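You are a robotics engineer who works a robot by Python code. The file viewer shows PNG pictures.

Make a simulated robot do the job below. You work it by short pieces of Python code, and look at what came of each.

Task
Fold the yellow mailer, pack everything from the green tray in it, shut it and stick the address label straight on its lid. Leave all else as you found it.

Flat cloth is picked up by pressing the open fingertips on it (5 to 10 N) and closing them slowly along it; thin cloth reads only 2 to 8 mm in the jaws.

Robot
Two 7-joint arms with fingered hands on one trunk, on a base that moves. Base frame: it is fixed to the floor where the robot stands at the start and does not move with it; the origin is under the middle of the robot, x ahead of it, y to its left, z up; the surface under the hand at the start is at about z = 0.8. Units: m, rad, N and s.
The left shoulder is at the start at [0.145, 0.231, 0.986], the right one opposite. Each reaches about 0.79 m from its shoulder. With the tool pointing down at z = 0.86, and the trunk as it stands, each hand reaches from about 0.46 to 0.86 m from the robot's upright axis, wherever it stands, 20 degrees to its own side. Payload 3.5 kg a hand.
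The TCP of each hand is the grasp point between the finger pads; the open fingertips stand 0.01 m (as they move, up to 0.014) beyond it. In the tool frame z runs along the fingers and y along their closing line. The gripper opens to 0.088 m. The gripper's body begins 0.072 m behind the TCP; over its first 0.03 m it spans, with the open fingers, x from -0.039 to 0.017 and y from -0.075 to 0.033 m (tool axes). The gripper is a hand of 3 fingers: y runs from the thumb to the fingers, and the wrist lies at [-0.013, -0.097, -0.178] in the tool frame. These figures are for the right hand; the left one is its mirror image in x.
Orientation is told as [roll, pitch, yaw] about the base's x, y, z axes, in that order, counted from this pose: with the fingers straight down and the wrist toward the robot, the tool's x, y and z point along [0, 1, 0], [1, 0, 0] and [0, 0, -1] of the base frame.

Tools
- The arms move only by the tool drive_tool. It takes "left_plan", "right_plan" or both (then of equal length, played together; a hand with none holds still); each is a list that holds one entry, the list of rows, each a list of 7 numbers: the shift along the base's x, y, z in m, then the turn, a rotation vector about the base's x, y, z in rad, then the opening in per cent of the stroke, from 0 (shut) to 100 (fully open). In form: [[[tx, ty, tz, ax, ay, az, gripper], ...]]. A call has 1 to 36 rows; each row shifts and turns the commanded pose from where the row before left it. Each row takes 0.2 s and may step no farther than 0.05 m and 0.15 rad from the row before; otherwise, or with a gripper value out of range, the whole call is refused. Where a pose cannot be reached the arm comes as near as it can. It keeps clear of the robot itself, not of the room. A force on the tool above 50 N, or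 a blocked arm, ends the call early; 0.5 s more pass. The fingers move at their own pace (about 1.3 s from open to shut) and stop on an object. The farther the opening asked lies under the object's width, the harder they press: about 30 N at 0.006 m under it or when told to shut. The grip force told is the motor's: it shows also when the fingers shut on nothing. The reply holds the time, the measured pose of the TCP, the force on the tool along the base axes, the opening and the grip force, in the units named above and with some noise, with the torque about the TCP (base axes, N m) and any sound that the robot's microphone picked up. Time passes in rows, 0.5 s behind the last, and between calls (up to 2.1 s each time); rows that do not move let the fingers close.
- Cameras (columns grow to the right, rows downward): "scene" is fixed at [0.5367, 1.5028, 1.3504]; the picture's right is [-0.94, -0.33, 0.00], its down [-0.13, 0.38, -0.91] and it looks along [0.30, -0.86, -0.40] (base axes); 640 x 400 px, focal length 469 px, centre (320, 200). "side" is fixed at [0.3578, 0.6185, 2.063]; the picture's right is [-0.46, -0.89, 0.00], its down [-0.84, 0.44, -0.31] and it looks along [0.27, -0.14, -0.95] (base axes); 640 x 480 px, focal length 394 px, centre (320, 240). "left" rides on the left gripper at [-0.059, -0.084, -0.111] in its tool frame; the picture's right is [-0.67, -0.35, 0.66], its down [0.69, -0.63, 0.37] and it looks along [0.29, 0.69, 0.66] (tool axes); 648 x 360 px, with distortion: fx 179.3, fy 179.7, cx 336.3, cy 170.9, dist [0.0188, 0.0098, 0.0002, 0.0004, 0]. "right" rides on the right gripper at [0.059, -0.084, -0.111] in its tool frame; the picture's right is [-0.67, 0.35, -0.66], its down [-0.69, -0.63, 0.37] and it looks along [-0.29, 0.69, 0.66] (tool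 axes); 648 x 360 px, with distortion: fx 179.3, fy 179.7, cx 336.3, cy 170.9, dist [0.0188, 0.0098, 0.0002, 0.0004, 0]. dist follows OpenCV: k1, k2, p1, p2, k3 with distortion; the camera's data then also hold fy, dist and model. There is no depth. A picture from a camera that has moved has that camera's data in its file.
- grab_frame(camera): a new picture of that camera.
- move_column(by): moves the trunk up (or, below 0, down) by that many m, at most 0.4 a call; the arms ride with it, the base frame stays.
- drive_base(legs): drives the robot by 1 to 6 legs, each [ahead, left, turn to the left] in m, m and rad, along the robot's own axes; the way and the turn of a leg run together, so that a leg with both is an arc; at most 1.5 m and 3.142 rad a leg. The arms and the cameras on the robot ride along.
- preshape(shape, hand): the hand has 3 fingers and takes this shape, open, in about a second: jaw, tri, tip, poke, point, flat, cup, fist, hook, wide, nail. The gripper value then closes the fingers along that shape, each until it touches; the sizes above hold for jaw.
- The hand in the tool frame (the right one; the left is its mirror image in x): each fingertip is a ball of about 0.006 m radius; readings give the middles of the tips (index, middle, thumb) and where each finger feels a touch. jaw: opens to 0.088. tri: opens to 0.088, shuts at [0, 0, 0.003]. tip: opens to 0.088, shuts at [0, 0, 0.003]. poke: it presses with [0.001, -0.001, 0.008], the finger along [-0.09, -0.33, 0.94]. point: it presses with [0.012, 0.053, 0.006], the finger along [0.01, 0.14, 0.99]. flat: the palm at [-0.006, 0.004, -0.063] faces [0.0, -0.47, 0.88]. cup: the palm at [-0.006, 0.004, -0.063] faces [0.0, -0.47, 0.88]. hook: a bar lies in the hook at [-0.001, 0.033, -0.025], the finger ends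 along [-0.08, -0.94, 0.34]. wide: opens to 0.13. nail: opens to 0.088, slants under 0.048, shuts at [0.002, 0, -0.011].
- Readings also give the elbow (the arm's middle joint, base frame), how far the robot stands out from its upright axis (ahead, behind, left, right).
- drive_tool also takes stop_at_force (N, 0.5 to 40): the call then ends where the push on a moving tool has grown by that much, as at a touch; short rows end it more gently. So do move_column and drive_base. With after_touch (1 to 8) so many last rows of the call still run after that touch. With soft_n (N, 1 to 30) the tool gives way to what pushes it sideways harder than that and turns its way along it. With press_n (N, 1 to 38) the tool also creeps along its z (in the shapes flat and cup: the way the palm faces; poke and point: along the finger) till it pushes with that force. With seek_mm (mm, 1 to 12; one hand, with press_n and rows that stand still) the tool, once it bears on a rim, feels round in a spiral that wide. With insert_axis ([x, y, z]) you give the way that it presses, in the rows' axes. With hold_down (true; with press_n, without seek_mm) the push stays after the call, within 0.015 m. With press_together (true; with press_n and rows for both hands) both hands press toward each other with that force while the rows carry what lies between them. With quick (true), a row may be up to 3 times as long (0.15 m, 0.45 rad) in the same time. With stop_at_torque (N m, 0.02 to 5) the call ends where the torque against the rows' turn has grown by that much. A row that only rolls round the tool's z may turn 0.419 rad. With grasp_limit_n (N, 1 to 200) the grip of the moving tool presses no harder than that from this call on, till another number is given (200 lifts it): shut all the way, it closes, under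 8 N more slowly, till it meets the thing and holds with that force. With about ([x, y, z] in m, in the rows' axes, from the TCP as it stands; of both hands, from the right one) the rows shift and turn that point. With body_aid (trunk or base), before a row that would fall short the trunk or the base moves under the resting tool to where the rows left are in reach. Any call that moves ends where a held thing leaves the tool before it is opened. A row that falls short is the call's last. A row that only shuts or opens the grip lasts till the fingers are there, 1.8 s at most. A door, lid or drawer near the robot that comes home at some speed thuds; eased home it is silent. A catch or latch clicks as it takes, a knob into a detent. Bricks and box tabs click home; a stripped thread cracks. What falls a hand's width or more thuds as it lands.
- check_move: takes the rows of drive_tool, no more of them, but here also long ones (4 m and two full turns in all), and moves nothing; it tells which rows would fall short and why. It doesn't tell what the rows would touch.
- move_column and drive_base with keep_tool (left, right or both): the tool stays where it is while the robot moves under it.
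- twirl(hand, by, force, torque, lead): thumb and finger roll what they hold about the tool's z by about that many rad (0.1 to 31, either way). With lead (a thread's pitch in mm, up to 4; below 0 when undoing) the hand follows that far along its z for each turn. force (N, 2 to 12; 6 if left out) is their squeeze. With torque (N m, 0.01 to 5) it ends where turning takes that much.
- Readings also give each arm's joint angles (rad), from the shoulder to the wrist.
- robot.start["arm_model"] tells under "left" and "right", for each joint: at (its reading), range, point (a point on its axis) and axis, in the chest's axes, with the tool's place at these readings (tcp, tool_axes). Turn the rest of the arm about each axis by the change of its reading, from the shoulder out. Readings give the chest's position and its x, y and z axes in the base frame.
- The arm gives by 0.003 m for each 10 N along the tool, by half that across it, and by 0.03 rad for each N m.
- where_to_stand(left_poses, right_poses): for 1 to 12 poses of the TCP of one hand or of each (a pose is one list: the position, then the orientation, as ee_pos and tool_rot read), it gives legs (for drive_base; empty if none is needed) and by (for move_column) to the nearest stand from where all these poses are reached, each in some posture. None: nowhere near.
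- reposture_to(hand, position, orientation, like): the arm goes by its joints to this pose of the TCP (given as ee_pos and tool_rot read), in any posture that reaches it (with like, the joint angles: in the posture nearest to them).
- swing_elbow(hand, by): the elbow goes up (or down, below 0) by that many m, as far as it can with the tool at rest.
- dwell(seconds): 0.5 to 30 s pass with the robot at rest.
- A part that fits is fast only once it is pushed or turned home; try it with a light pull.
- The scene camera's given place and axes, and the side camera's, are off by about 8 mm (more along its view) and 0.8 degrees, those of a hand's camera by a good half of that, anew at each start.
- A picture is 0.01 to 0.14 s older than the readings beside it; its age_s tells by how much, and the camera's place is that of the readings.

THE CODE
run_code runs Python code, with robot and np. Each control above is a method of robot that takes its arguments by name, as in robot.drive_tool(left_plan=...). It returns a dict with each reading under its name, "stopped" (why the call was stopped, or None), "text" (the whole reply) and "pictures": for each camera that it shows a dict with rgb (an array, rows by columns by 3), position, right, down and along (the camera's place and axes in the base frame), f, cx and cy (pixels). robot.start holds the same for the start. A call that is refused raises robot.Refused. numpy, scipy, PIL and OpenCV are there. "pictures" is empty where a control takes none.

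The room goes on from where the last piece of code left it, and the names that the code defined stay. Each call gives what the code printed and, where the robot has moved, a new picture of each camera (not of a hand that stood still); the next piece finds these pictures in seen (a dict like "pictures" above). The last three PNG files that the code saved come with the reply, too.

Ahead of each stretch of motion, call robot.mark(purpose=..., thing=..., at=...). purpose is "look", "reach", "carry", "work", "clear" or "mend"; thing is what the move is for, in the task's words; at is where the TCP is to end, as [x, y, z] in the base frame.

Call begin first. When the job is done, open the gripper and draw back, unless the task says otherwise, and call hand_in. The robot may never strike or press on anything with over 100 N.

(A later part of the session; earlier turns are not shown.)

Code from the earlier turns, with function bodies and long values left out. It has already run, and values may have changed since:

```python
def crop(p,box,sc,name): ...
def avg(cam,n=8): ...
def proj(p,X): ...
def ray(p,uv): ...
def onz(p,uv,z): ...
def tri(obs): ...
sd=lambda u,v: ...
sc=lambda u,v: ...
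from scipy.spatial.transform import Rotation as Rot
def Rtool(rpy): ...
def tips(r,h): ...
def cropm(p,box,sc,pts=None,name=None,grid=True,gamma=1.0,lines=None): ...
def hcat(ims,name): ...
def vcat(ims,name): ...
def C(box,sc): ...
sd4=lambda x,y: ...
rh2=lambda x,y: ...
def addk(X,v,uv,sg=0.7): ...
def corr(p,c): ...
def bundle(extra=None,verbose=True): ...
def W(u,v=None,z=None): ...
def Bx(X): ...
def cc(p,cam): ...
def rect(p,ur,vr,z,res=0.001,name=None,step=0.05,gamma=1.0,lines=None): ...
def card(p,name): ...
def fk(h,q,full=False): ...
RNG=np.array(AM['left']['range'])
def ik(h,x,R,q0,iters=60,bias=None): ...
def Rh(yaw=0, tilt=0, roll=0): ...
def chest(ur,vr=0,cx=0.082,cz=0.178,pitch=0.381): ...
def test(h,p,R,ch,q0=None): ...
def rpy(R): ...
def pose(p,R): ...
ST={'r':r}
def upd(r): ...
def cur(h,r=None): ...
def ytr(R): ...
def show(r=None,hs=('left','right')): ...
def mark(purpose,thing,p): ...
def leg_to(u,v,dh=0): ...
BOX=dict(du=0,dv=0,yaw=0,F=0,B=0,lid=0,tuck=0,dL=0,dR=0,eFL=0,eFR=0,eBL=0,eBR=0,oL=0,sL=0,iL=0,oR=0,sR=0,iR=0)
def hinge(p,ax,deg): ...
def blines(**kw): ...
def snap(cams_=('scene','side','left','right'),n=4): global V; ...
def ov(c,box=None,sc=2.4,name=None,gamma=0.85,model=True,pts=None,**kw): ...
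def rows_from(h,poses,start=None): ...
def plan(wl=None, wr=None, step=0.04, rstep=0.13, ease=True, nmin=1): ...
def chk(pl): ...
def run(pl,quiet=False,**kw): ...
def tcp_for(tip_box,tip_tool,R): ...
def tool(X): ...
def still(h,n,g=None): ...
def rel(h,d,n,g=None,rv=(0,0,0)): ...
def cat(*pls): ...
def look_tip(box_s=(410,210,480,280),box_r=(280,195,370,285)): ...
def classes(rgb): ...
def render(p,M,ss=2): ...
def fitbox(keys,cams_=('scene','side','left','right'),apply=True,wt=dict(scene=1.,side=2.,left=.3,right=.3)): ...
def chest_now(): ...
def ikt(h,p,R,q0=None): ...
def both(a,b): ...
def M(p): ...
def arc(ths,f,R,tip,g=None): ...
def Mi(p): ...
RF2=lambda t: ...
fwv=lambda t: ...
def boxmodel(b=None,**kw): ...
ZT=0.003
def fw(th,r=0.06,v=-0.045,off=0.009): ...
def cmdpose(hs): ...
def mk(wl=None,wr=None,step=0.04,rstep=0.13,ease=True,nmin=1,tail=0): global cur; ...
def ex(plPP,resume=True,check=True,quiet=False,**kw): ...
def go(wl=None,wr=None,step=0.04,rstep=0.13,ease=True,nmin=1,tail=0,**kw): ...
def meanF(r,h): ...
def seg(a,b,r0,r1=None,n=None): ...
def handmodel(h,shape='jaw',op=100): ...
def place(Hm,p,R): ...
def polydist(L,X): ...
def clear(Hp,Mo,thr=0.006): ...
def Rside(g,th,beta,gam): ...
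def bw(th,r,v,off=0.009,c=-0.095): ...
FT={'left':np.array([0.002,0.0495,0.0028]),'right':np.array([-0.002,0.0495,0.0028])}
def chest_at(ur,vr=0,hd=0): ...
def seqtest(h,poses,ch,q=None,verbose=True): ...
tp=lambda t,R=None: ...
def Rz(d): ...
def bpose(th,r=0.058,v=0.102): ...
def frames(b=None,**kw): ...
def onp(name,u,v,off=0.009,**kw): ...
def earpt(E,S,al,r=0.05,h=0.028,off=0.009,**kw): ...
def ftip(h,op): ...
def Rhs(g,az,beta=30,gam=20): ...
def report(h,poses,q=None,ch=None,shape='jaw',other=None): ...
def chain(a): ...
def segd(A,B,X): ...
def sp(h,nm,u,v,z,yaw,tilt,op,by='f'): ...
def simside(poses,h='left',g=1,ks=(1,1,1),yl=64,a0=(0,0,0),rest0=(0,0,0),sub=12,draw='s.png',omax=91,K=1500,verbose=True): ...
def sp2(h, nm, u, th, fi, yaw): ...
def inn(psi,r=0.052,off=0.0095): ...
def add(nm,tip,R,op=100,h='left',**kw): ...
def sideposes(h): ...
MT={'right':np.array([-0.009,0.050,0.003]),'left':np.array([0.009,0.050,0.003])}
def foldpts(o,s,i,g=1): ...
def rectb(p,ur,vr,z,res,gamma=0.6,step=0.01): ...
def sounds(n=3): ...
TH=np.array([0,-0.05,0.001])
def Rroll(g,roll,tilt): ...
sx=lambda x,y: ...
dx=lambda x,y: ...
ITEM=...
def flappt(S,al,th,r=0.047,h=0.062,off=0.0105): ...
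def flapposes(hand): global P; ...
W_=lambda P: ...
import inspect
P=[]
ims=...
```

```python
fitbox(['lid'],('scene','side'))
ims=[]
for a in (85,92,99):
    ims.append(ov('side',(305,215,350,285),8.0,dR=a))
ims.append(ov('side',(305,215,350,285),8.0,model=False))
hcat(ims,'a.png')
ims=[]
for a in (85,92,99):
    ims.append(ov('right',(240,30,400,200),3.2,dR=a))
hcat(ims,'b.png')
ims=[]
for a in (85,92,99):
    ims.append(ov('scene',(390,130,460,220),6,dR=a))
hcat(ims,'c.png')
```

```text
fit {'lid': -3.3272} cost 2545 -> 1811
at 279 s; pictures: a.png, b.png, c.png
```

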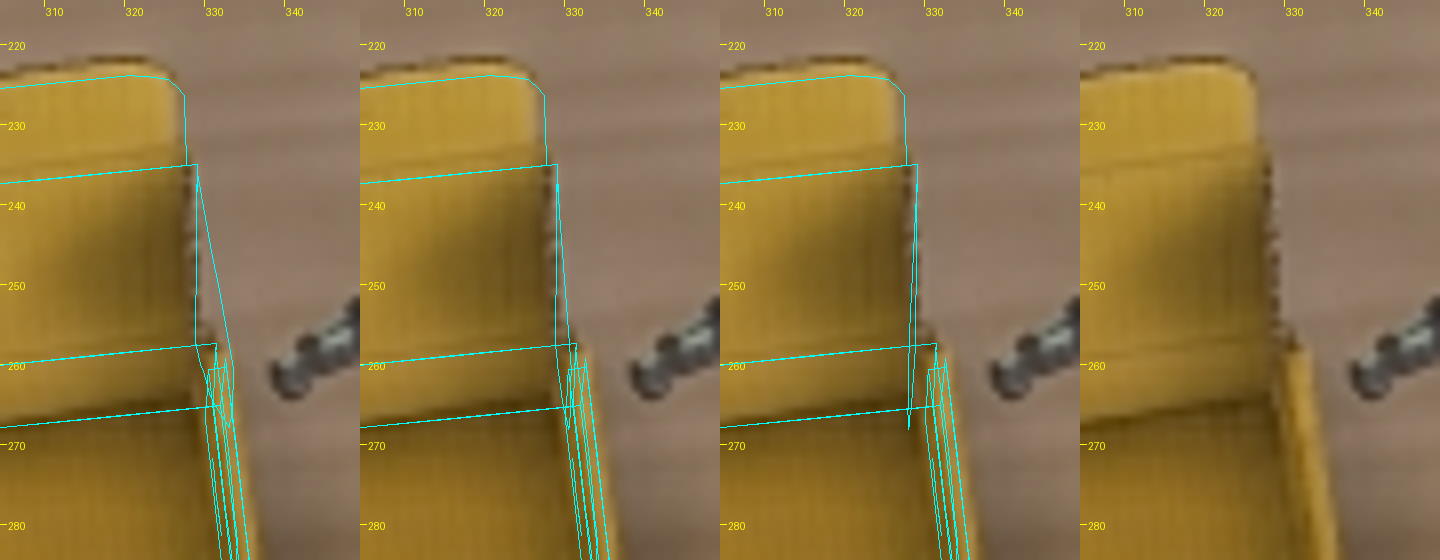

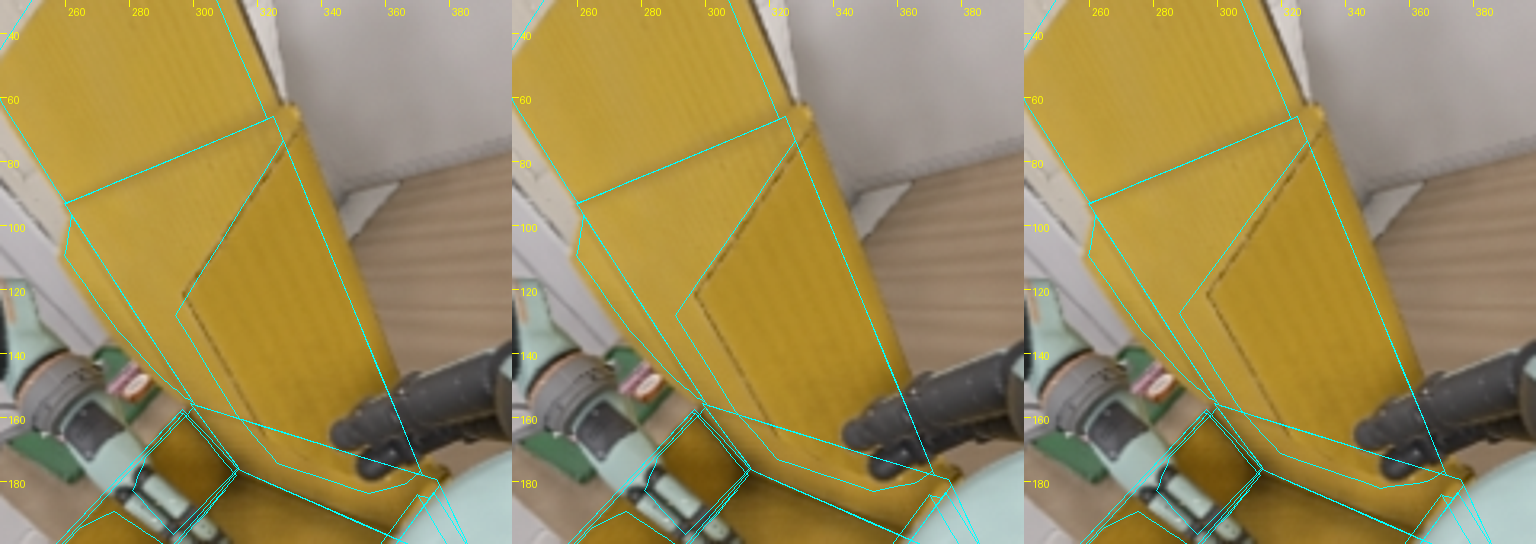

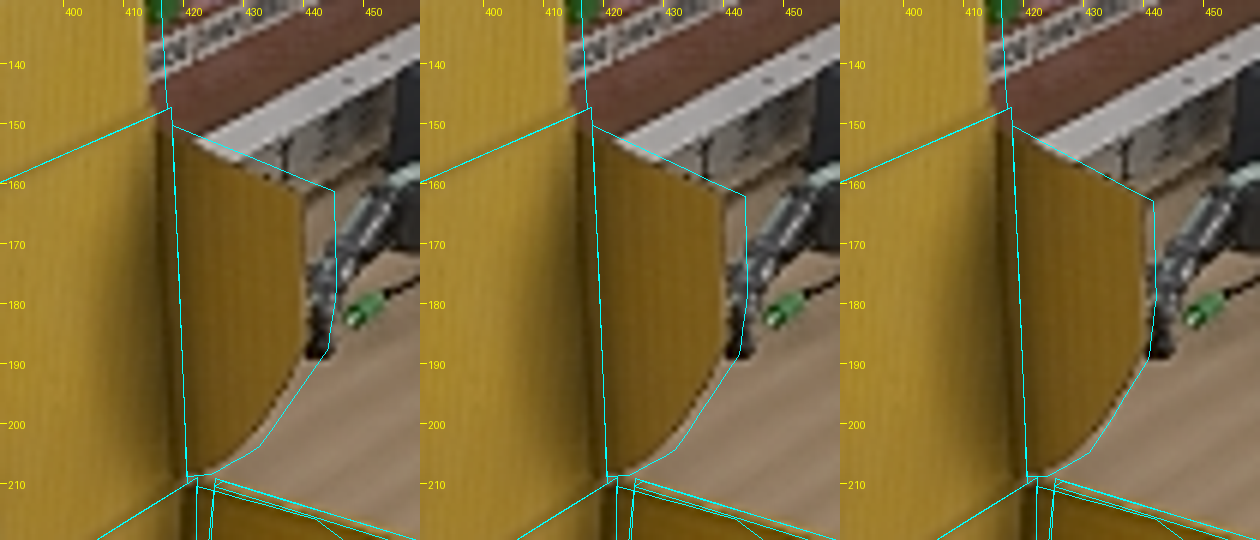

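```python
BOX['dR']=94; BOX['lid']=-4.5
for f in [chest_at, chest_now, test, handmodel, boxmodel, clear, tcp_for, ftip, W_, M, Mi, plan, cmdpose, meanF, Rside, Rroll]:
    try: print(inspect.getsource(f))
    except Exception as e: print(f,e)
print(ZT, FT, MT, TH, RNG, ITEM)
```

```text
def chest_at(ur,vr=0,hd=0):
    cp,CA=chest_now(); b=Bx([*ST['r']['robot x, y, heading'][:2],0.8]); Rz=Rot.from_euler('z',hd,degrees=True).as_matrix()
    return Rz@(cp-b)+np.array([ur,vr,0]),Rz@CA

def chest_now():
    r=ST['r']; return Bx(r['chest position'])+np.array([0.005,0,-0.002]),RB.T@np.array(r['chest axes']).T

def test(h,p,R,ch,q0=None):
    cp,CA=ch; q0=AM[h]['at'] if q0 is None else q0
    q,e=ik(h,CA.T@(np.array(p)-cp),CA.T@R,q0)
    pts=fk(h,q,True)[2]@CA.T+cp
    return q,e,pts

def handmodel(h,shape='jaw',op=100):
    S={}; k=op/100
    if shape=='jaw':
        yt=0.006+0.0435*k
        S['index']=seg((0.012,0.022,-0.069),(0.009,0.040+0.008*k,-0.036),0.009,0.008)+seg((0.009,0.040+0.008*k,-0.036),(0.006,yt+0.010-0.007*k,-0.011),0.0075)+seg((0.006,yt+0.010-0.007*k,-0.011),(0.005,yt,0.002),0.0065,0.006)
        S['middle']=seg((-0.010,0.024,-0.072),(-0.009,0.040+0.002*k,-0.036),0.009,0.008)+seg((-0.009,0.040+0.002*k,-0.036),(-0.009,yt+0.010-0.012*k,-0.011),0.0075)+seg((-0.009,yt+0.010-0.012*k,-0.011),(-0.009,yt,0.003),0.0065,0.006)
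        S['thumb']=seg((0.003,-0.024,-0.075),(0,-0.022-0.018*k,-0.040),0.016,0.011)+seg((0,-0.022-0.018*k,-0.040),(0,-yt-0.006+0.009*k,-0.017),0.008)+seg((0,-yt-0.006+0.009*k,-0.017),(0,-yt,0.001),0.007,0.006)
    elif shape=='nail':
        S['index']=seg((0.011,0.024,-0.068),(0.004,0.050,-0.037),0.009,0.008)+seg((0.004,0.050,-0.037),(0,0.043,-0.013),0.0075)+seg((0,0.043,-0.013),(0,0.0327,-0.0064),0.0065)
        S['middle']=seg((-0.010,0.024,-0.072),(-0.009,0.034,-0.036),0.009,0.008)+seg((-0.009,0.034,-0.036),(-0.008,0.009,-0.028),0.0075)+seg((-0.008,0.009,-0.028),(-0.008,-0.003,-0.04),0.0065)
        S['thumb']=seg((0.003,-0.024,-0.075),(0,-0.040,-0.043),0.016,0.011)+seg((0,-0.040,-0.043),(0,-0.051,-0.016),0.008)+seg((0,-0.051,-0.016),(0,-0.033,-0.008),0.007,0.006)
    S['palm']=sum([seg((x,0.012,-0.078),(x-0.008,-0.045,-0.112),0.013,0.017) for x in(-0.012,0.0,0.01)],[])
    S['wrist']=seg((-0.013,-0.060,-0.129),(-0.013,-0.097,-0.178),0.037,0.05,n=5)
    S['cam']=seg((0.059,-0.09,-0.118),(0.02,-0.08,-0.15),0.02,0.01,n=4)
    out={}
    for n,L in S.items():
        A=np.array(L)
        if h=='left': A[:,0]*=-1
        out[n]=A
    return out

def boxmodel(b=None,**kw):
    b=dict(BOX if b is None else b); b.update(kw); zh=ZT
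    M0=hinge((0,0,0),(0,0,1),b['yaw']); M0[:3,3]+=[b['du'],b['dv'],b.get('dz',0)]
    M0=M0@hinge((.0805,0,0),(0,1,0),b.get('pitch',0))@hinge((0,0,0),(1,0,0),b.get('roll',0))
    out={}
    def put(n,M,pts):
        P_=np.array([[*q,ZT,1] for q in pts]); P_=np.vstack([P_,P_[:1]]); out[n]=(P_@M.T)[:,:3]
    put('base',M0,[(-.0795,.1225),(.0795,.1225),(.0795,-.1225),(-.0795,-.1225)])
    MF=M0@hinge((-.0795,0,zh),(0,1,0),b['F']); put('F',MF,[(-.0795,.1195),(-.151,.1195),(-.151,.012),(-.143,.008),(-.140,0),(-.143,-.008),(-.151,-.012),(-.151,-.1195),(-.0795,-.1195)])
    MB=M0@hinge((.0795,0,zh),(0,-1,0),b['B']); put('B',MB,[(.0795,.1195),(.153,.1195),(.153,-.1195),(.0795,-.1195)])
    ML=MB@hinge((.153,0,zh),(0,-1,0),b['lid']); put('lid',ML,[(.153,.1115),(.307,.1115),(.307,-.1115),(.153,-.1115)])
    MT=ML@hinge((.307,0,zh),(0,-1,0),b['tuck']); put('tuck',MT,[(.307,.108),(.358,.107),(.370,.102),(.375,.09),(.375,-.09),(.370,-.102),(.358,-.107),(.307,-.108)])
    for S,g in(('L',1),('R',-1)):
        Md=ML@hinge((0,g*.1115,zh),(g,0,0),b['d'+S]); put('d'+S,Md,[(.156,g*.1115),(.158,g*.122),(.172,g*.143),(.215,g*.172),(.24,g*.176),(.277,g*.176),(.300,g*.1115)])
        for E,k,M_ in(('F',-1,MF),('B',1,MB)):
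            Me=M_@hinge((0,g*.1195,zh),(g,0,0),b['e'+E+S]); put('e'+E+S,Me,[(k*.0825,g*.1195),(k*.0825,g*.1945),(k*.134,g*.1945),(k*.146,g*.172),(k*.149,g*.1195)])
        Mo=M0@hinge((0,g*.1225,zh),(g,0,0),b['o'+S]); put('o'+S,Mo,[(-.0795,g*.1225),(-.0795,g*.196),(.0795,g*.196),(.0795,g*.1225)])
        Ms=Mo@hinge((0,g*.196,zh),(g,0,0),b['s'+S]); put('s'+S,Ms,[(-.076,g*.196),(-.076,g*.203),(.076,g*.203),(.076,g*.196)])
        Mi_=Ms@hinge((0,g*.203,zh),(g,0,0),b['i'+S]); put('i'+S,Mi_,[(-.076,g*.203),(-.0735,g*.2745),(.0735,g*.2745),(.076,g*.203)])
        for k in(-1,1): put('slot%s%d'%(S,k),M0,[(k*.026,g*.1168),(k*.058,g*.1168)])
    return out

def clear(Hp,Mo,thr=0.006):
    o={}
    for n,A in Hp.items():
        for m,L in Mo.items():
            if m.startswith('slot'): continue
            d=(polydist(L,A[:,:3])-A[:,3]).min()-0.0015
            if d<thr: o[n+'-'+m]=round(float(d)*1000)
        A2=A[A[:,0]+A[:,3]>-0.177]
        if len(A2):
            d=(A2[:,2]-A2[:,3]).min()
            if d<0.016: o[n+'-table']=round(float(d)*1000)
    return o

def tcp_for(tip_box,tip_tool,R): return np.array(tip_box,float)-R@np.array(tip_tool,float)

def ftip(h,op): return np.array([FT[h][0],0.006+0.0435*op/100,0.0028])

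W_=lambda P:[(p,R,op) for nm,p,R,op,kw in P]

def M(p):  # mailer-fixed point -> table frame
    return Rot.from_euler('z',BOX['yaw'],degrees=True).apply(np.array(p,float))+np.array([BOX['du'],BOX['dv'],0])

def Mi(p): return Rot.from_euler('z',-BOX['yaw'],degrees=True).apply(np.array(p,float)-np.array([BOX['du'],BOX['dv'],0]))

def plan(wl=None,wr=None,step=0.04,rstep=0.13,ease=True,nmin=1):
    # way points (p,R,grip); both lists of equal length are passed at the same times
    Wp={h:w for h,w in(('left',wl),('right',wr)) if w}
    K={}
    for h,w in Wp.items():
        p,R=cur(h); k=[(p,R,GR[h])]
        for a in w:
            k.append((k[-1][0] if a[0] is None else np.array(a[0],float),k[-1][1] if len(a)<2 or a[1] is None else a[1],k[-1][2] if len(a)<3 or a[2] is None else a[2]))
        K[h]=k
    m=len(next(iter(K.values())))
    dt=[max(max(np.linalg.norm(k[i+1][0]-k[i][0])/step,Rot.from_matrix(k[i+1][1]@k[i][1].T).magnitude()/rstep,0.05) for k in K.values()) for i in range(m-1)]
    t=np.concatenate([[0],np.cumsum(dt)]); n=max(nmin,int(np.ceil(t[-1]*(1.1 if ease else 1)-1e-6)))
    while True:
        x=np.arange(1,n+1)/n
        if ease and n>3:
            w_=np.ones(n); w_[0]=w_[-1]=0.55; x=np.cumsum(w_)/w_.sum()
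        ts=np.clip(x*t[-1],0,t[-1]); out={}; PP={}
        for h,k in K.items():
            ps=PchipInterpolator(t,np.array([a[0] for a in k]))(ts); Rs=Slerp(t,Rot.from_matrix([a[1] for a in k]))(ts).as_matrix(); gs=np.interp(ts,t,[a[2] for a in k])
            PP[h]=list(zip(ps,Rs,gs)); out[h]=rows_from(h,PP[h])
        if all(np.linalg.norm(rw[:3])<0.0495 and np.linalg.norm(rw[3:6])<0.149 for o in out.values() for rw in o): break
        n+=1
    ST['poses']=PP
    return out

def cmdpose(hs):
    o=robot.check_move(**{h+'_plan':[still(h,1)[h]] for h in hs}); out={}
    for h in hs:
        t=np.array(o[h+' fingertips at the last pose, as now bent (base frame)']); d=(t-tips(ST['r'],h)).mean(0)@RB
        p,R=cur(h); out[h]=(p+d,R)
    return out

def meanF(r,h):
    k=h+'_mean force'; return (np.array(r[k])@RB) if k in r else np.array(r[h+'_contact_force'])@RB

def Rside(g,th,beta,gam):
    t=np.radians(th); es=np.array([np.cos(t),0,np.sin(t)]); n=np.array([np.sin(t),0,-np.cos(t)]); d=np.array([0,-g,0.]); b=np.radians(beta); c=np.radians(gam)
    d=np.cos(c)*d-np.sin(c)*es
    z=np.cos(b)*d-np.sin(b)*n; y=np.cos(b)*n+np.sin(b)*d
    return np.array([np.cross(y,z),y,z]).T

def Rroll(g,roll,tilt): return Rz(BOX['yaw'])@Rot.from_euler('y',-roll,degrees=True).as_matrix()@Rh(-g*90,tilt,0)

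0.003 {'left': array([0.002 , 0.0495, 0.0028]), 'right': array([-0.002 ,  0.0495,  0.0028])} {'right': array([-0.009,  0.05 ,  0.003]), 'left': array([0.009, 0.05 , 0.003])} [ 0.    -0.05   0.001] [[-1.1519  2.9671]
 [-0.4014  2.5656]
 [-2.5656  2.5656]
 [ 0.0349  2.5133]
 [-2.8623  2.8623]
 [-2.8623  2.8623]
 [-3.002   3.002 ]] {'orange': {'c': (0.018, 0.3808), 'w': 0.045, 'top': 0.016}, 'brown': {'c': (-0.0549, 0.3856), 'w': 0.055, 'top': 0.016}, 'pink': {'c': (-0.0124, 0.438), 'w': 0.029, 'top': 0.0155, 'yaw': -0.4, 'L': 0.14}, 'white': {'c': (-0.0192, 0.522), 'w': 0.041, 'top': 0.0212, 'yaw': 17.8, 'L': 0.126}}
at 279 s; pictures: none, as the robot has not moved
```

```python
BOX0=dict(BOX)
def tuckpt(th,al,r,v,off): return onp('tuck',0.307+r,v,off,lid=th,tuck=al)
def tuck1(h,v,yaw=0,th0=None):
    global P
    P=[]; th0=BOX['lid'] if th0 is None else th0
    for th,al,lead in((th0,0,25),(th0+3,25,18),(th0+6,50,5),(th0+9,75,-8),(th0+12,100,-20)):
        R=Rz(BOX['yaw'])@Rh(yaw,BOX['B']-90+th+al+lead,0)
        P.append(('t%d'%al,tcp_for(tuckpt(th,al,0.050,v,0.0015),(0,0,0.003),R),R,3,dict(lid=th,tuck=al)))
    return P
def tuck2(h,v,yaw=0):
    global P
    P=[]
    for th,al,tilt in((15,100,50),(35,100,42),(55,100,35),(72,100,30),(80,96,30)):
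        add('p%d'%th,tuckpt(th,al,0.038,v,0.009),Rz(BOX['yaw'])@Rh(yaw,tilt,0),op=100,h=h,lid=th,tuck=al)
    return P
for du,ub in((-0.025,-0.56),(-0.055,-0.55),(-0.07,-0.54)):
    BOX.update(du=du,dv=0.10,yaw=0,dL=94); ch=chest_at(ub,0.12,5.6)
    print('=== box',du,'base',ub,ch[0].round(3))
    q=report('left',tuck1('left',0.0),q=np.array([0.9,0.8,-0.5,1.3,1.5,-1.0,0]),ch=ch)
    q=report('left',tuck2('left',0.0),q=q,ch=ch)
BOX.update(BOX0)
print(chest_now())
```

```text
=== box -0.025 base -0.56 [-0.521  0.117  0.284]
t0 p [0.096 0.1   0.28 ] e 0.0 [ 1.68  0.36 -0.66  1.33  1.14 -2.03  1.59] elb [-0.16  0.33  0.28] m 0.76 {'index-tuck': 0, 'middle-tuck': 1, 'thumb-tuck': -2} 
t25 p [0.063 0.1   0.28 ] e 0.0 [ 1.54  0.44 -0.8   1.74  0.82 -2.02  1.79] elb [-0.16  0.37  0.24] m 0.78 {'index-tuck': 1, 'middle-tuck': 1, 'thumb-tuck': -1} 
t50 p [0.033 0.1   0.267] e 0.0 [ 1.45  0.48 -0.95  1.93  0.51 -2.04  1.92] elb [-0.17  0.39  0.21] m 0.58 {'index-tuck': 1, 'middle-tuck': 1, 'thumb-tuck': -2} 
t75 p [0.012 0.1   0.246] e 0.0 [ 1.38  0.5  -1.15  1.99  0.14 -2.04  2.07] elb [-0.18  0.4   0.19] m 0.52 {'index-tuck': 1, 'middle-tuck': 1, 'thumb-tuck': -2} 
t100 p [0.003 0.1   0.221] e 0.0 [ 1.33  0.49 -1.34  1.89 -0.23 -2.05  2.25] elb [-0.19  0.4   0.17] m 0.63 {'index-tuck': 1, 'middle-tuck': 1, 'thumb-tuck': -4} 
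p15 p [-0.038  0.098  0.187] e 0.0 [ 1.17  0.36 -1.02  2.12  0.32 -2.22  1.96] elb [-0.21  0.38  0.13] m 0.4 {'index-tuck': 2, 'middle-tuck': 1} 
p35 p [-0.089  0.098  0.161] e 0.0 [ 1.02  0.23 -0.98  2.23  0.4  -2.43  1.93] elb [-0.24  0.35  0.08] m 0.29 {'index-tuck': 2, 'middle-tuck': 1} 
p55 p [-0.126  0.098  0.121] e 0.0 [ 0.88  0.17 -1.01  2.27  0.41 -2.51  1.95] elb [-0.28  0.34  0.05] m 0.25 {'index-tuck': 2, 'middle-tuck': 1} 
p72 p [-0.142  0.098  0.079] e 0.0 [ 0.8   0.17 -1.06  2.25  0.4  -2.49  1.99] elb [-0.3   0.35  0.03] m 0.26 {'index-tuck': 2, 'middle-tuck': 1} 
p80 p [-0.147  0.098  0.058] e 0.0 [ 0.79  0.21 -1.12  2.23  0.36 -2.45  2.03] elb [-0.3   0.36  0.03] m 0.28 {'index-F': 4, 'index-tuck': 2, 'middle-F': 4, 'middle-tuck': 1} 
=== box -0.055 base -0.55 [-0.511  0.117  0.284]
t0 p [0.066 0.1   0.28 ] e 0.0 [ 1.64  0.37 -0.65  1.52  1.26 -2.23  1.78] elb [-0.15  0.34  0.27] m 0.63 {'index-tuck': 0, 'middle-tuck': 1, 'thumb-tuck': -2} 
t25 p [0.033 0.1   0.28 ] e 0.0 [ 1.52  0.44 -0.81  1.89  0.93 -2.23  1.94] elb [-0.15  0.37  0.24] m 0.63 {'index-tuck': 1, 'middle-tuck': 1, 'thumb-tuck': -1} 
t50 p [0.003 0.1   0.267] e 0.0 [ 1.45  0.47 -0.98  2.06  0.63 -2.26  2.06] elb [-0.16  0.38  0.21] m 0.45 {'index-tuck': 1, 'middle-tuck': 1, 'thumb-tuck': -2} 
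t75 p [-0.018  0.1    0.246] e 0.0 [ 1.41  0.49 -1.21  2.11  0.27 -2.27  2.19] elb [-0.17  0.39  0.2 ] m 0.4 {'index-tuck': 1, 'middle-tuck': 1, 'thumb-tuck': -2} 
t100 p [-0.027  0.1    0.221] e 0.0 [ 1.38  0.49 -1.44  2.01 -0.08 -2.3   2.36] elb [-0.17  0.39  0.18] m 0.51 {'index-tuck': 1, 'middle-tuck': 1, 'thumb-tuck': -4} 
p15 p [-0.068  0.098  0.187] e 0.0 [ 1.17  0.33 -1.08  2.22  0.42 -2.46  2.09] elb [-0.2   0.37  0.12] m 0.29 {'index-tuck': 2, 'middle-tuck': 1} 
p35 p [-0.119  0.098  0.161] e 0.0 [ 0.99  0.18 -1.05  2.31  0.47 -2.66  2.06] elb [-0.24  0.34  0.07] m 0.2 {'index-tuck': 2, 'middle-tuck': 1} 
p55 p [-0.156  0.098  0.121] e 0.0 [ 0.84  0.11 -1.1   2.34  0.46 -2.73  2.08] elb [-0.28  0.33  0.04] m 0.13 {'index-tuck': 2, 'middle-tuck': 1} 
p72 p [-0.172  0.098  0.079] e 0.0 [ 0.76  0.13 -1.16  2.32  0.46 -2.7   2.13] elb [-0.3   0.34  0.02] m 0.16 {'index-tuck': 2, 'middle-tuck': 1} 
p80 p [-0.177  0.098  0.058] e 0.0 [ 0.75  0.17 -1.22  2.3   0.42 -2.65  2.18] elb [-0.3   0.36  0.02] m 0.21 {'index-F': 4, 'index-tuck': 2, 'middle-F': 4, 'middle-tuck': 1} 
=== box -0.07 base -0.54 [-0.501  0.117  0.284]
t0 p [0.051 0.1   0.28 ] e 0.0 [ 1.62  0.38 -0.66  1.63  1.36 -2.37  1.91] elb [-0.14  0.35  0.27] m 0.49 {'index-tuck': 0, 'middle-tuck': 1, 'thumb-tuck': -2} 
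t25 p [0.018 0.1   0.28 ] e 0.0 [ 1.53  0.44 -0.81  1.97  1.03 -2.38  2.06] elb [-0.14  0.37  0.24] m 0.48 {'index-tuck': 1, 'middle-tuck': 1, 'thumb-tuck': -1} 
t50 p [-0.012  0.1    0.267] e 0.0 [ 1.46  0.46 -1.    2.14  0.73 -2.42  2.17] elb [-0.15  0.38  0.22] m 0.37 {'index-tuck': 1, 'middle-tuck': 1, 'thumb-tuck': -2} 
t75 p [-0.033  0.1    0.246] e 0.0 [ 1.43  0.48 -1.25  2.18  0.39 -2.45  2.3 ] elb [-0.16  0.39  0.2 ] m 0.33 {'index-tuck': 1, 'middle-tuck': 1, 'thumb-tuck': -2} 
t100 p [-0.042  0.1    0.221] e 0.0 [ 1.41  0.47 -1.5   2.07  0.05 -2.49  2.47] elb [-0.16  0.39  0.19] m 0.37 {'index-tuck': 1, 'middle-tuck': 1, 'thumb-tuck': -4} 
p15 p [-0.083  0.098  0.187] e 0.0 [ 1.16  0.3  -1.12  2.28  0.51 -2.63  2.2 ] elb [-0.19  0.36  0.12] m 0.23 {'index-tuck': 2, 'middle-tuck': 1} 
p35 p [-0.134  0.098  0.161] e 0.0 [ 0.96  0.13 -1.1   2.36  0.54 -2.83  2.17] elb [-0.24  0.33  0.06] m 0.03 {'index-tuck': 2, 'middle-tuck': 1} 
p55 p [-0.171  0.098  0.121] e 0.0 [ 0.78  0.06 -1.16  2.38  0.46 -2.84  2.12] elb [-0.29  0.32  0.03] m 0.02 {'index-tuck': 2, 'middle-tuck': 1} 
p72 p [-0.187  0.098  0.079] e 0.0 [ 0.7   0.09 -1.22  2.36  0.45 -2.8   2.18] elb [-0.31  0.33  0.01] m 0.06 {'index-tuck': 2, 'middle-tuck': 1} 
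p80 p [-0.192  0.098  0.058] e 0.0 [ 0.7   0.14 -1.28  2.33  0.42 -2.76  2.23] elb [-0.31  0.35  0.01] m 0.1 {'index-F': 4, 'index-tuck': 2, 'middle-F': 4, 'middle-tuck': 1} 
(array([-0.6195,  0.0139,  0.2844]), array([[ 0.9711,  0.1003,  0.2164],
       [-0.0977,  0.995 , -0.0227],
       [-0.2176,  0.0009,  0.976 ]]))
at 279 s; pictures: none, as the robot has not moved
```

```python
BOX.update(du=-0.025,dv=0.10,yaw=0,dL=94); ch=chest_at(-0.56,0.12,5.6)
P=[]
for yaw,tilt,roll,op,v in((90,0,0,100,-0.01),(90,30,0,100,-0.03),(75,30,0,100,-0.03),(90,45,0,100,-0.03),(80,45,0,100,-0.03),(70,45,0,100,-0.04),(90,45,0,10,-0.04),(80,55,0,100,-0.03)):
    R=Rh(yaw,tilt,roll); tip=onp('B',0.0795+0.04,v,0.0095)
    add('y%d t%d o%d'%(yaw,tilt,op),tip,R,op,h='right')
for p in P: report('right',[p],q=np.array([1.05,0.82,-0.67,1.46,2.11,-1.58,-0.58]),ch=ch)
BOX.update(BOX0)
```

```text
y90 t0 o100 p [0.066 0.041 0.045] e 0.0 [ 1.37  0.53 -0.75  0.93  2.1  -1.63 -0.58] elb [-0.18 -0.18  0.2 ] m 0.76 {'index-B': -9, 'index-lid': -4, 'middle-lid': -3, 'thumb-B': -5, 'thumb-lid': -14, 'thumb-dR': 0, 'palm-lid': -17, 'palm-dR': -12, 'wrist-lid': -30, 'wrist-tuck': -4, 'wrist-dR': -30} 
y90 t30 o100 p [0.066 0.026 0.02 ] e 0.0 [ 1.17  0.5  -0.48  0.74  2.43 -1.62 -1.01] elb [-0.2  -0.19  0.15] m 0.43 {'index-B': -9, 'index-lid': -5, 'middle-B': 4, 'middle-lid': 1, 'thumb-base': 3, 'thumb-B': -4, 'thumb-lid': 4, 'thumb-eBR': -4, 'thumb-oR': -5, 'thumb-sR': -2, 'thumb-iR': 3, 'thumb-table': -12, 'palm-B': 2, 'palm-lid': -13, 'palm-dR': -14, 'palm-oR': 2, 'palm-sR': 3, 'palm-iR': 3} 
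y75 t30 o100 p [0.054 0.028 0.02 ] e 0.0 [ 0.94  0.58 -0.43  1.21  2.12 -1.22 -0.8 ] elb [-0.25 -0.24  0.11] m 0.74 {'index-B': -8, 'index-lid': 0, 'middle-B': -5, 'middle-lid': -10, 'thumb-base': -8, 'thumb-eBR': -9, 'thumb-oR': -12, 'thumb-sR': -11, 'thumb-iR': -6, 'thumb-table': -12, 'palm-B': 2, 'palm-lid': -9, 'palm-dR': -14, 'palm-oR': 1, 'palm-sR': 1, 'palm-iR': 2} 
y90 t45 o100 p [0.066 0.033 0.009] e 0.0 [ 1.22  0.38 -0.37  0.37  2.67 -1.8  -1.23] elb [-0.2  -0.16  0.15] m 0.2 {'index-B': -9, 'index-lid': -2, 'index-dR': 3, 'middle-B': 4, 'middle-lid': 4, 'thumb-base': 0, 'thumb-B': -2, 'thumb-eBR': -2, 'thumb-oR': -3, 'thumb-table': -33, 'palm-B': -11, 'palm-lid': -8, 'palm-dR': -7, 'palm-eBR': -14, 'palm-oR': -12, 'palm-sR': -8, 'palm-iR': -9, 'cam-table': 9} 
y80 t45 o100 p [0.059 0.034 0.009] e 0.0 [ 0.95  0.46 -0.31  0.92  2.44 -1.4  -1.14] elb [-0.24 -0.2   0.1 ] m 0.42 {'index-B': -8, 'index-lid': 3, 'middle-B': -8, 'middle-lid': -9, 'middle-dR': 0, 'thumb-base': -9, 'thumb-B': -6, 'thumb-eBR': -10, 'thumb-oR': -12, 'thumb-iR': -6, 'thumb-table': -33, 'palm-B': -12, 'palm-lid': -10, 'palm-dR': -7, 'palm-eBR': -15, 'palm-oR': -13, 'palm-sR': -9, 'palm-iR': -13, 'cam-table': 9} 
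y70 t45 o100 p [0.053 0.026 0.009] e 0.0 [ 0.79  0.49 -0.27  1.2   2.24 -1.13 -1.06] elb [-0.28 -0.22  0.07] m 0.62 {'index-B': -7, 'index-iR': 4, 'middle-B': -9, 'middle-lid': -3, 'middle-dR': -4, 'middle-eBR': 0, 'middle-oR': 3, 'middle-sR': -4, 'middle-iR': -4, 'thumb-base': -8, 'thumb-eBR': -5, 'thumb-oR': -8, 'thumb-iR': -1, 'thumb-table': -33, 'palm-B': -2, 'palm-lid': 2, 'palm-dR': 1, 'palm-eBR': -13, 'palm-oR': -14, 'palm-sR': -11, 'palm-iR': -14, 'cam-table': 9} 
y90 t45 o10 p [0.066 0.051 0.037] e 0.0 [ 1.17  0.41 -0.38  0.61  2.62 -1.68 -1.13] elb [-0.2  -0.17  0.14] m 0.25 {'index-B': -9, 'index-lid': -6, 'middle-lid': -1, 'thumb-B': -16, 'thumb-lid': -9, 'thumb-dR': -7, 'thumb-eBR': -16, 'thumb-oR': -9, 'thumb-sR': -5, 'thumb-iR': -5, 'palm-B': 1, 'palm-lid': -14, 'palm-dR': -15, 'palm-oR': 1, 'palm-sR': 2, 'palm-iR': 4} 
y80 t55 o100 p [0.06  0.04  0.003] e 0.0 [ 0.97  0.38 -0.24  0.73  2.61 -1.52 -1.29] elb [-0.24 -0.18  0.09] m 0.25 {'index-B': -8, 'index-iR': 4, 'middle-B': -8, 'middle-lid': 2, 'middle-eBR': 3, 'thumb-base': -11, 'thumb-B': -7, 'thumb-eBR': -12, 'thumb-oR': -14, 'thumb-iR': -8, 'thumb-table': -44, 'palm-B': -12, 'palm-eBR': -13, 'palm-oR': -15, 'palm-iR': -14, 'palm-table': 13, 'wrist-table': -24, 'cam-table': -23}
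at 279 s; pictures: none, as the robot has not moved
```

```python
BOX.update(du=-0.025,dv=0.10,yaw=0,dL=94); ch=chest_at(-0.56,0.12,5.6)
P=[]
for az,beta,gam,op,v in((0,30,20,100,-0.09),(0,20,25,100,-0.09),(0,15,25,100,-0.09),(0,20,35,100,-0.09),(0,10,30,100,-0.095),(0,25,25,100,-0.10)):
    R=Rhs(-1,az,beta,gam); tip=onp('B',0.0795+0.04,v,0.0095)
    add('b%d g%d v%g'%(beta,gam,v),tip,R,op,h='right')
for p in P: report('right',[p],q=np.array([1.13,0.74,-0.59,1.27,2.45,-1.29,0.75]),ch=ch)
BOX.update(BOX0)
print()
# path of the right hand to the right wall
P=[]
Rw=Rz(BOX['yaw'])@Rh(90,-3,0)
from scipy.spatial.transform import Slerp
pr,Rr=cur('right'); sl=Slerp([0,1],Rot.from_matrix([Rr,Rw]))
for nm,p,s,op in(('a',M((-0.028,-0.160,0.152)),0.45,75),('b',M((-0.026,-0.128,0.118)),0.9,55),('c',M((-0.022,-0.1195,0.085)),1,45),('d',M((-0.022,-0.1195,0.045)),1,40)):
    P.append((nm,p,sl(s).as_matrix(),op,{}))
print(Mi(pr),Mi(cur('left')[0]))
q=report('right',P)
```

```text
b30 g20 v-0.09 p [ 0.026 -0.015  0.053] e 0.0 [ 0.97  0.71 -0.53  1.06  2.53 -1.4   0.49] elb [-0.25 -0.27  0.13] m 0.34 {'index-B': 2, 'middle-B': 2} 
b20 g25 v-0.09 p [ 0.022 -0.007  0.052] e 0.0 [ 0.87  0.81 -0.54  1.36  2.25 -1.06  0.58] elb [-0.28 -0.3   0.13] m 0.61 {'index-B': 2, 'middle-B': 3, 'thumb-eFR': 2, 'thumb-eBR': 2, 'thumb-oR': -6, 'thumb-iR': -2} 
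b15 g25 v-0.09 p [ 0.02  -0.003  0.05 ] e 0.0 [ 0.82  0.83 -0.55  1.46  2.14 -0.91  0.62] elb [-0.29 -0.3   0.12] m 0.73 {'index-B': 2, 'middle-B': 2, 'middle-eBR': 2, 'thumb-eFR': 1, 'thumb-eBR': 0, 'thumb-oR': -7, 'thumb-iR': -6} 
b20 g35 v-0.09 p [ 0.022 -0.005  0.055] e 0.0 [ 0.96  0.88 -0.66  1.44  2.1  -1.05  0.75] elb [-0.27 -0.3   0.15] m 0.76 {'index-B': 2, 'middle-B': 2, 'thumb-eFR': 2, 'thumb-eBR': 0, 'thumb-oR': -6, 'thumb-sR': 0, 'thumb-iR': -5} 
b10 g30 v-0.095 p [ 0.019 -0.004  0.049] e 0.0 [ 0.82  0.91 -0.62  1.59  1.92 -0.77  0.77] elb [-0.29 -0.32  0.13] m 0.93 {'index-B': 2, 'index-eBR': 3, 'middle-B': 0, 'middle-eBR': 0, 'thumb-eFR': 0, 'thumb-eBR': 0, 'thumb-oR': -7, 'thumb-iR': -6} 
b25 g25 v-0.1 p [ 0.024 -0.02   0.054] e 0.0 [ 0.92  0.79 -0.54  1.23  2.38 -1.24  0.56] elb [-0.26 -0.29  0.13] m 0.48 {'index-B': 2, 'middle-B': 2} 

[ 0.0087 -0.1633  0.1534] [0.0179 0.1151 0.0112]
a p [-0.159 -0.164  0.152] e 0.0 [ 1.1   0.89 -0.5   1.48  2.51 -1.69  0.41] elb [-0.38 -0.43  0.19] m 0.36 {} 
b p [-0.155 -0.132  0.118] e 0.0 [ 1.18  0.75 -0.54  1.59  2.23 -1.87  0.04] elb [-0.35 -0.39  0.18] m 0.63 {} 
c p [-0.151 -0.124  0.085] e 0.0 [ 1.14  0.69 -0.55  1.62  2.09 -1.87 -0.09] elb [-0.35 -0.38  0.16] m 0.77 {} 
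d p [-0.151 -0.124  0.045] e 0.0 [ 1.06  0.64 -0.55  1.6   2.   -1.83 -0.17] elb [-0.36 -0.37  0.14] m 0.87 {}
at 279 s; pictures: none, as the robot has not moved
```

```python
BOX['dv']=-0.004
Rwr=Rz(BOX['yaw'])@Rh(90,-2,0); Rwl=Rz(BOX['yaw'])@Rh(-90,-2,0)
pr,Rr=cur('right'); sl=Slerp([0,1],Rot.from_matrix([Rr,Rwr]))
wr=[(M((-0.026,-0.160,0.150)),sl(0.45).as_matrix(),75),(M((-0.025,-0.128,0.118)),sl(0.9).as_matrix(),55),(M((-0.020,-0.120,0.085)),Rwr,45),(M((-0.020,-0.120,0.045)),Rwr,40)]
pl_,Rl_=cur('left'); sl2=Slerp([0,1],Rot.from_matrix([Rl_,Rwl]))
wl=[(pl_+[0,0,0.003],Rl_,100),(M((0.016,0.117,0.028)),sl2(0.5).as_matrix(),75),(M((0.014,0.120,0.040)),Rwl,50),(M((0.014,0.120,0.045)),Rwl,40)]
report('left',[('l%d'%i,p,R,op,{}) for i,(p,R,op) in enumerate(wl)])
mark('reach','mailer: side walls',wr[-1][0])
r=go(wl,wr,step=0.03)
snap(('scene','side'),3)
hcat([ov('scene',(300,110,500,310),3.0), ov('side',(220,200,400,340),4.0)],'a.png')
```

```text
l0 p [-0.099  0.108  0.014] e 0.0 [ 1.05  0.82 -0.67  1.47  2.1  -1.57 -0.57] elb [-0.3   0.38  0.16] m 0.76 {'index-base': 2, 'index-table': 7, 'middle-base': 2, 'middle-table': 6, 'thumb-oL': 3, 'thumb-sL': 3, 'thumb-table': 6} 
l1 p [-0.101  0.112  0.028] e 0.0 [ 1.07  0.85 -0.68  1.5   2.1  -1.57 -0.46] elb [-0.3   0.39  0.17] m 0.76 {} 
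l2 p [-0.102  0.115  0.04 ] e 0.0 [ 1.1   0.88 -0.7   1.53  2.1  -1.58 -0.36] elb [-0.3   0.39  0.18] m 0.76 {} 
l3 p [-0.102  0.115  0.045] e 0.0 [ 1.11  0.88 -0.7   1.54  2.11 -1.58 -0.35] elb [-0.3   0.39  0.18] m 0.75 {} 
t 283.1 stopped: None | base [-0.6582  0.0204] -0.098 chest z 1.0847 [-0.167, 0.288]
  left jaw p [-0.1017  0.1152  0.0463] ytr [-94.   -5.7  -0.9] F [-0.9  0.   0.3] w 0.0347 gf 0.1 elbow [-0.29  0.39  0.19] q [ 1.16  0.89 -0.74  1.54  2.12 -1.63 -0.29]
     tips [[-0.1082, 0.092, 0.0415], [-0.0945, 0.0918, 0.0407], [-0.0997, 0.1397, 0.0464]]
  right jaw p [-0.1498 -0.1215  0.0467] ytr [86.7 -1.8  0.1] F [-0.  -0.2 -1.3] w 0.0343 gf 0.1 elbow [-0.37 -0.38  0.15] q [ 1.07  0.68 -0.58  1.62  2.01 -1.76 -0.18]
     tips [[-0.153, -0.0976, 0.0434], [-0.1395, -0.0995, 0.0432], [-0.1504, -0.1452, 0.0444]]
  >> left joints allow a turn about the tool's z of: [1.047, -2.269]
  >> right joints allow a turn about the tool's z of: [2.094, -1.222]
at 283 s; pictures: scene, right, left, side, a.png
```

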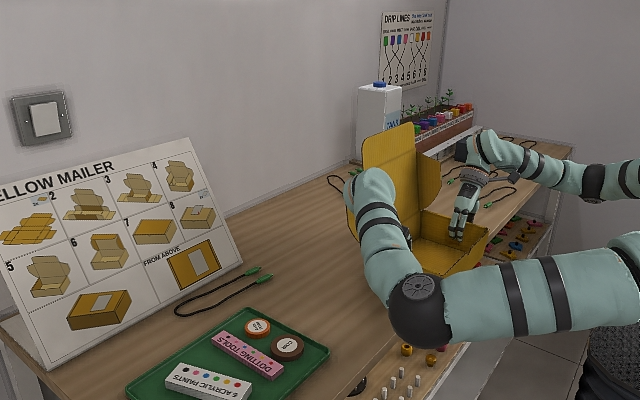

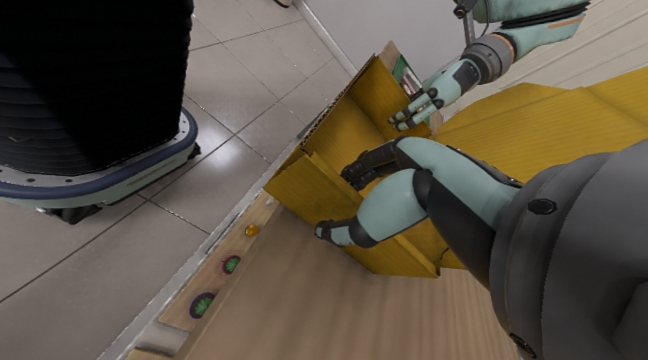

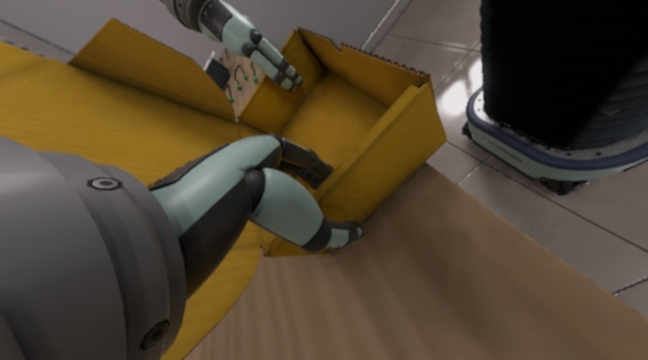

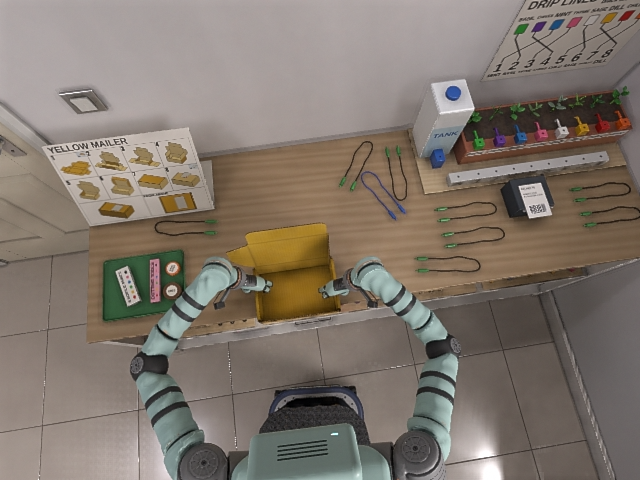

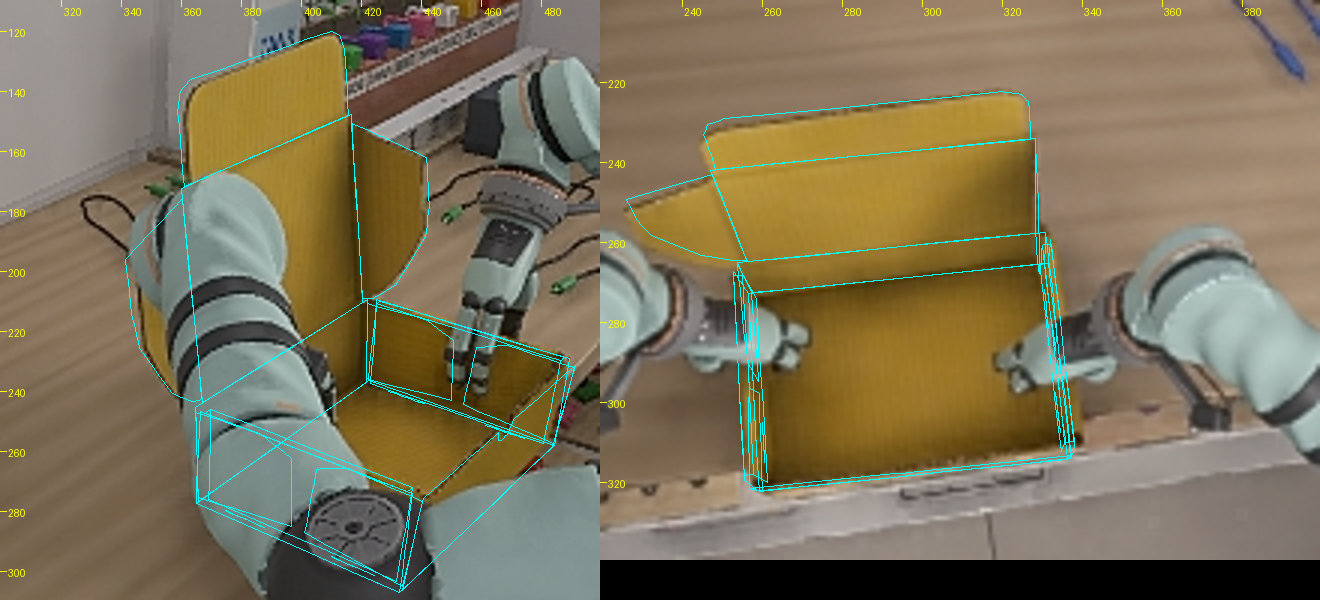

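```python
mark('reach','mailer: side walls',cur('right')[0])
r=run(both(still('left',1,0),still('right',1,0)),grasp_limit_n=14)
b0=Bx([*ST['r']['robot x, y, heading'][:2],0.8])[:2]; h0=ST['r']['robot x, y, heading'][2]
rl0=(Mi(cur('left')[0]),Mi(cur('right')[0])); print('grips in box coords',rl0)
assert all(0.005<ST['r'][h+'_gripper_width']<0.02 for h in('left','right'))
mark('carry','mailer',(-0.045,-0.02,0.046))
r=run(both(rel('left',(0.002,0,0.009),2),rel('right',(0.002,0,0.009),2)),quiet=True)
print(meanF(r,'left'),meanF(r,'right'))
leg=leg_to(-0.56,0.097,-0.098+0.052); print(leg)
r=upd(robot.drive_base(legs=[leg])); show()
```

```text
t 285.0 stopped: None | base [-0.6582  0.0204] -0.098 chest z 1.0847 [-0.167, 0.288]
  left jaw p [-0.1019  0.1149  0.0461] ytr [-94.   -5.7  -0.9] F [ 0.  -2.   0.3] w 0.0058 gf 14.1 elbow [-0.29  0.39  0.19] q [ 1.16  0.89 -0.74  1.54  2.12 -1.63 -0.29]
     tips [[-0.1074, 0.1085, 0.0426], [-0.0925, 0.1077, 0.0423], [-0.1015, 0.1246, 0.0458]]
  right jaw p [-0.1494 -0.1213  0.047 ] ytr [86.7 -1.8  0.1] F [0.3 0.8 0.6] w 0.0067 gf 13.9 elbow [-0.37 -0.38  0.15] q [ 1.07  0.68 -0.58  1.62  2.01 -1.76 -0.18]
     tips [[-0.1539, -0.1147, 0.0436], [-0.139, -0.1141, 0.0445], [-0.1494, -0.1313, 0.0454]]
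  >> left_mean force: [-0.28, -0.33, 0.3]
  >> left_touch: [[-0.0049, 0.0041, 0.0037], [0.0104, 0.0032, 0.0028], [-0.0002, -0.0069, 0.0022]]
  >> right_mean force: [0.11, 0.27, -0.06]
  >> right_touch: [[0.0046, 0.0042, 0.004], [-0.0093, 0.0035, 0.0034], [-0.0003, -0.0065, 0.0017]]
  >> left joints allow a turn about the tool's z of: [1.047, -2.269]
  >> right joints allow a turn about the tool's z of: [2.094, -1.222]
grips in box coords (array([0.0145, 0.1198, 0.0461]), array([-0.0206, -0.1185,  0.047 ]))
[ 1.106  -1.1076 -0.6   ] [ 1.6775  1.9277 -0.9   ]
[0.09248670089986204, 0.08352517271443269, 0.05199999999999999]
t 287.1 stopped: None | base [-0.5597  0.0936] -0.054 chest z 1.086 [-0.166, 0.288]
  left jaw p [-0.0114  0.2138  0.0579] ytr [-90.7  -5.7  -0.9] F [ 0.4 -2.5  0.4] w 0.005 gf 14.1 elbow [-0.21  0.48  0.2 ] q [ 1.18  0.9  -0.74  1.55  2.13 -1.64 -0.27]
     tips [[-0.0165, 0.2071, 0.0544], [-0.0016, 0.2072, 0.0541], [-0.0115, 0.2235, 0.0576]]
  right jaw p [-0.0472 -0.0272  0.0561] ytr [89.6 -1.7 -0.2] F [ 0.9  0.9 -0.7] w 0.0066 gf 14.0 elbow [-0.25 -0.29  0.15] q [ 1.09  0.69 -0.58  1.62  2.03 -1.77 -0.17]
     tips [[-0.0521, -0.0208, 0.0527], [-0.0373, -0.0194, 0.0537], [-0.0468, -0.0371, 0.0545]]
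  >> left_touch: [[-0.0051, 0.004, 0.0039], [0.0107, 0.0033, 0.0037], [0.001, -0.0052, 0.0025]]
  >> right_touch: [[0.0054, 0.0038, 0.0033], [-0.009, 0.0036, 0.0032], [0.0006, -0.0061, 0.002]]
at 287 s; pictures: scene, right, left, side
```

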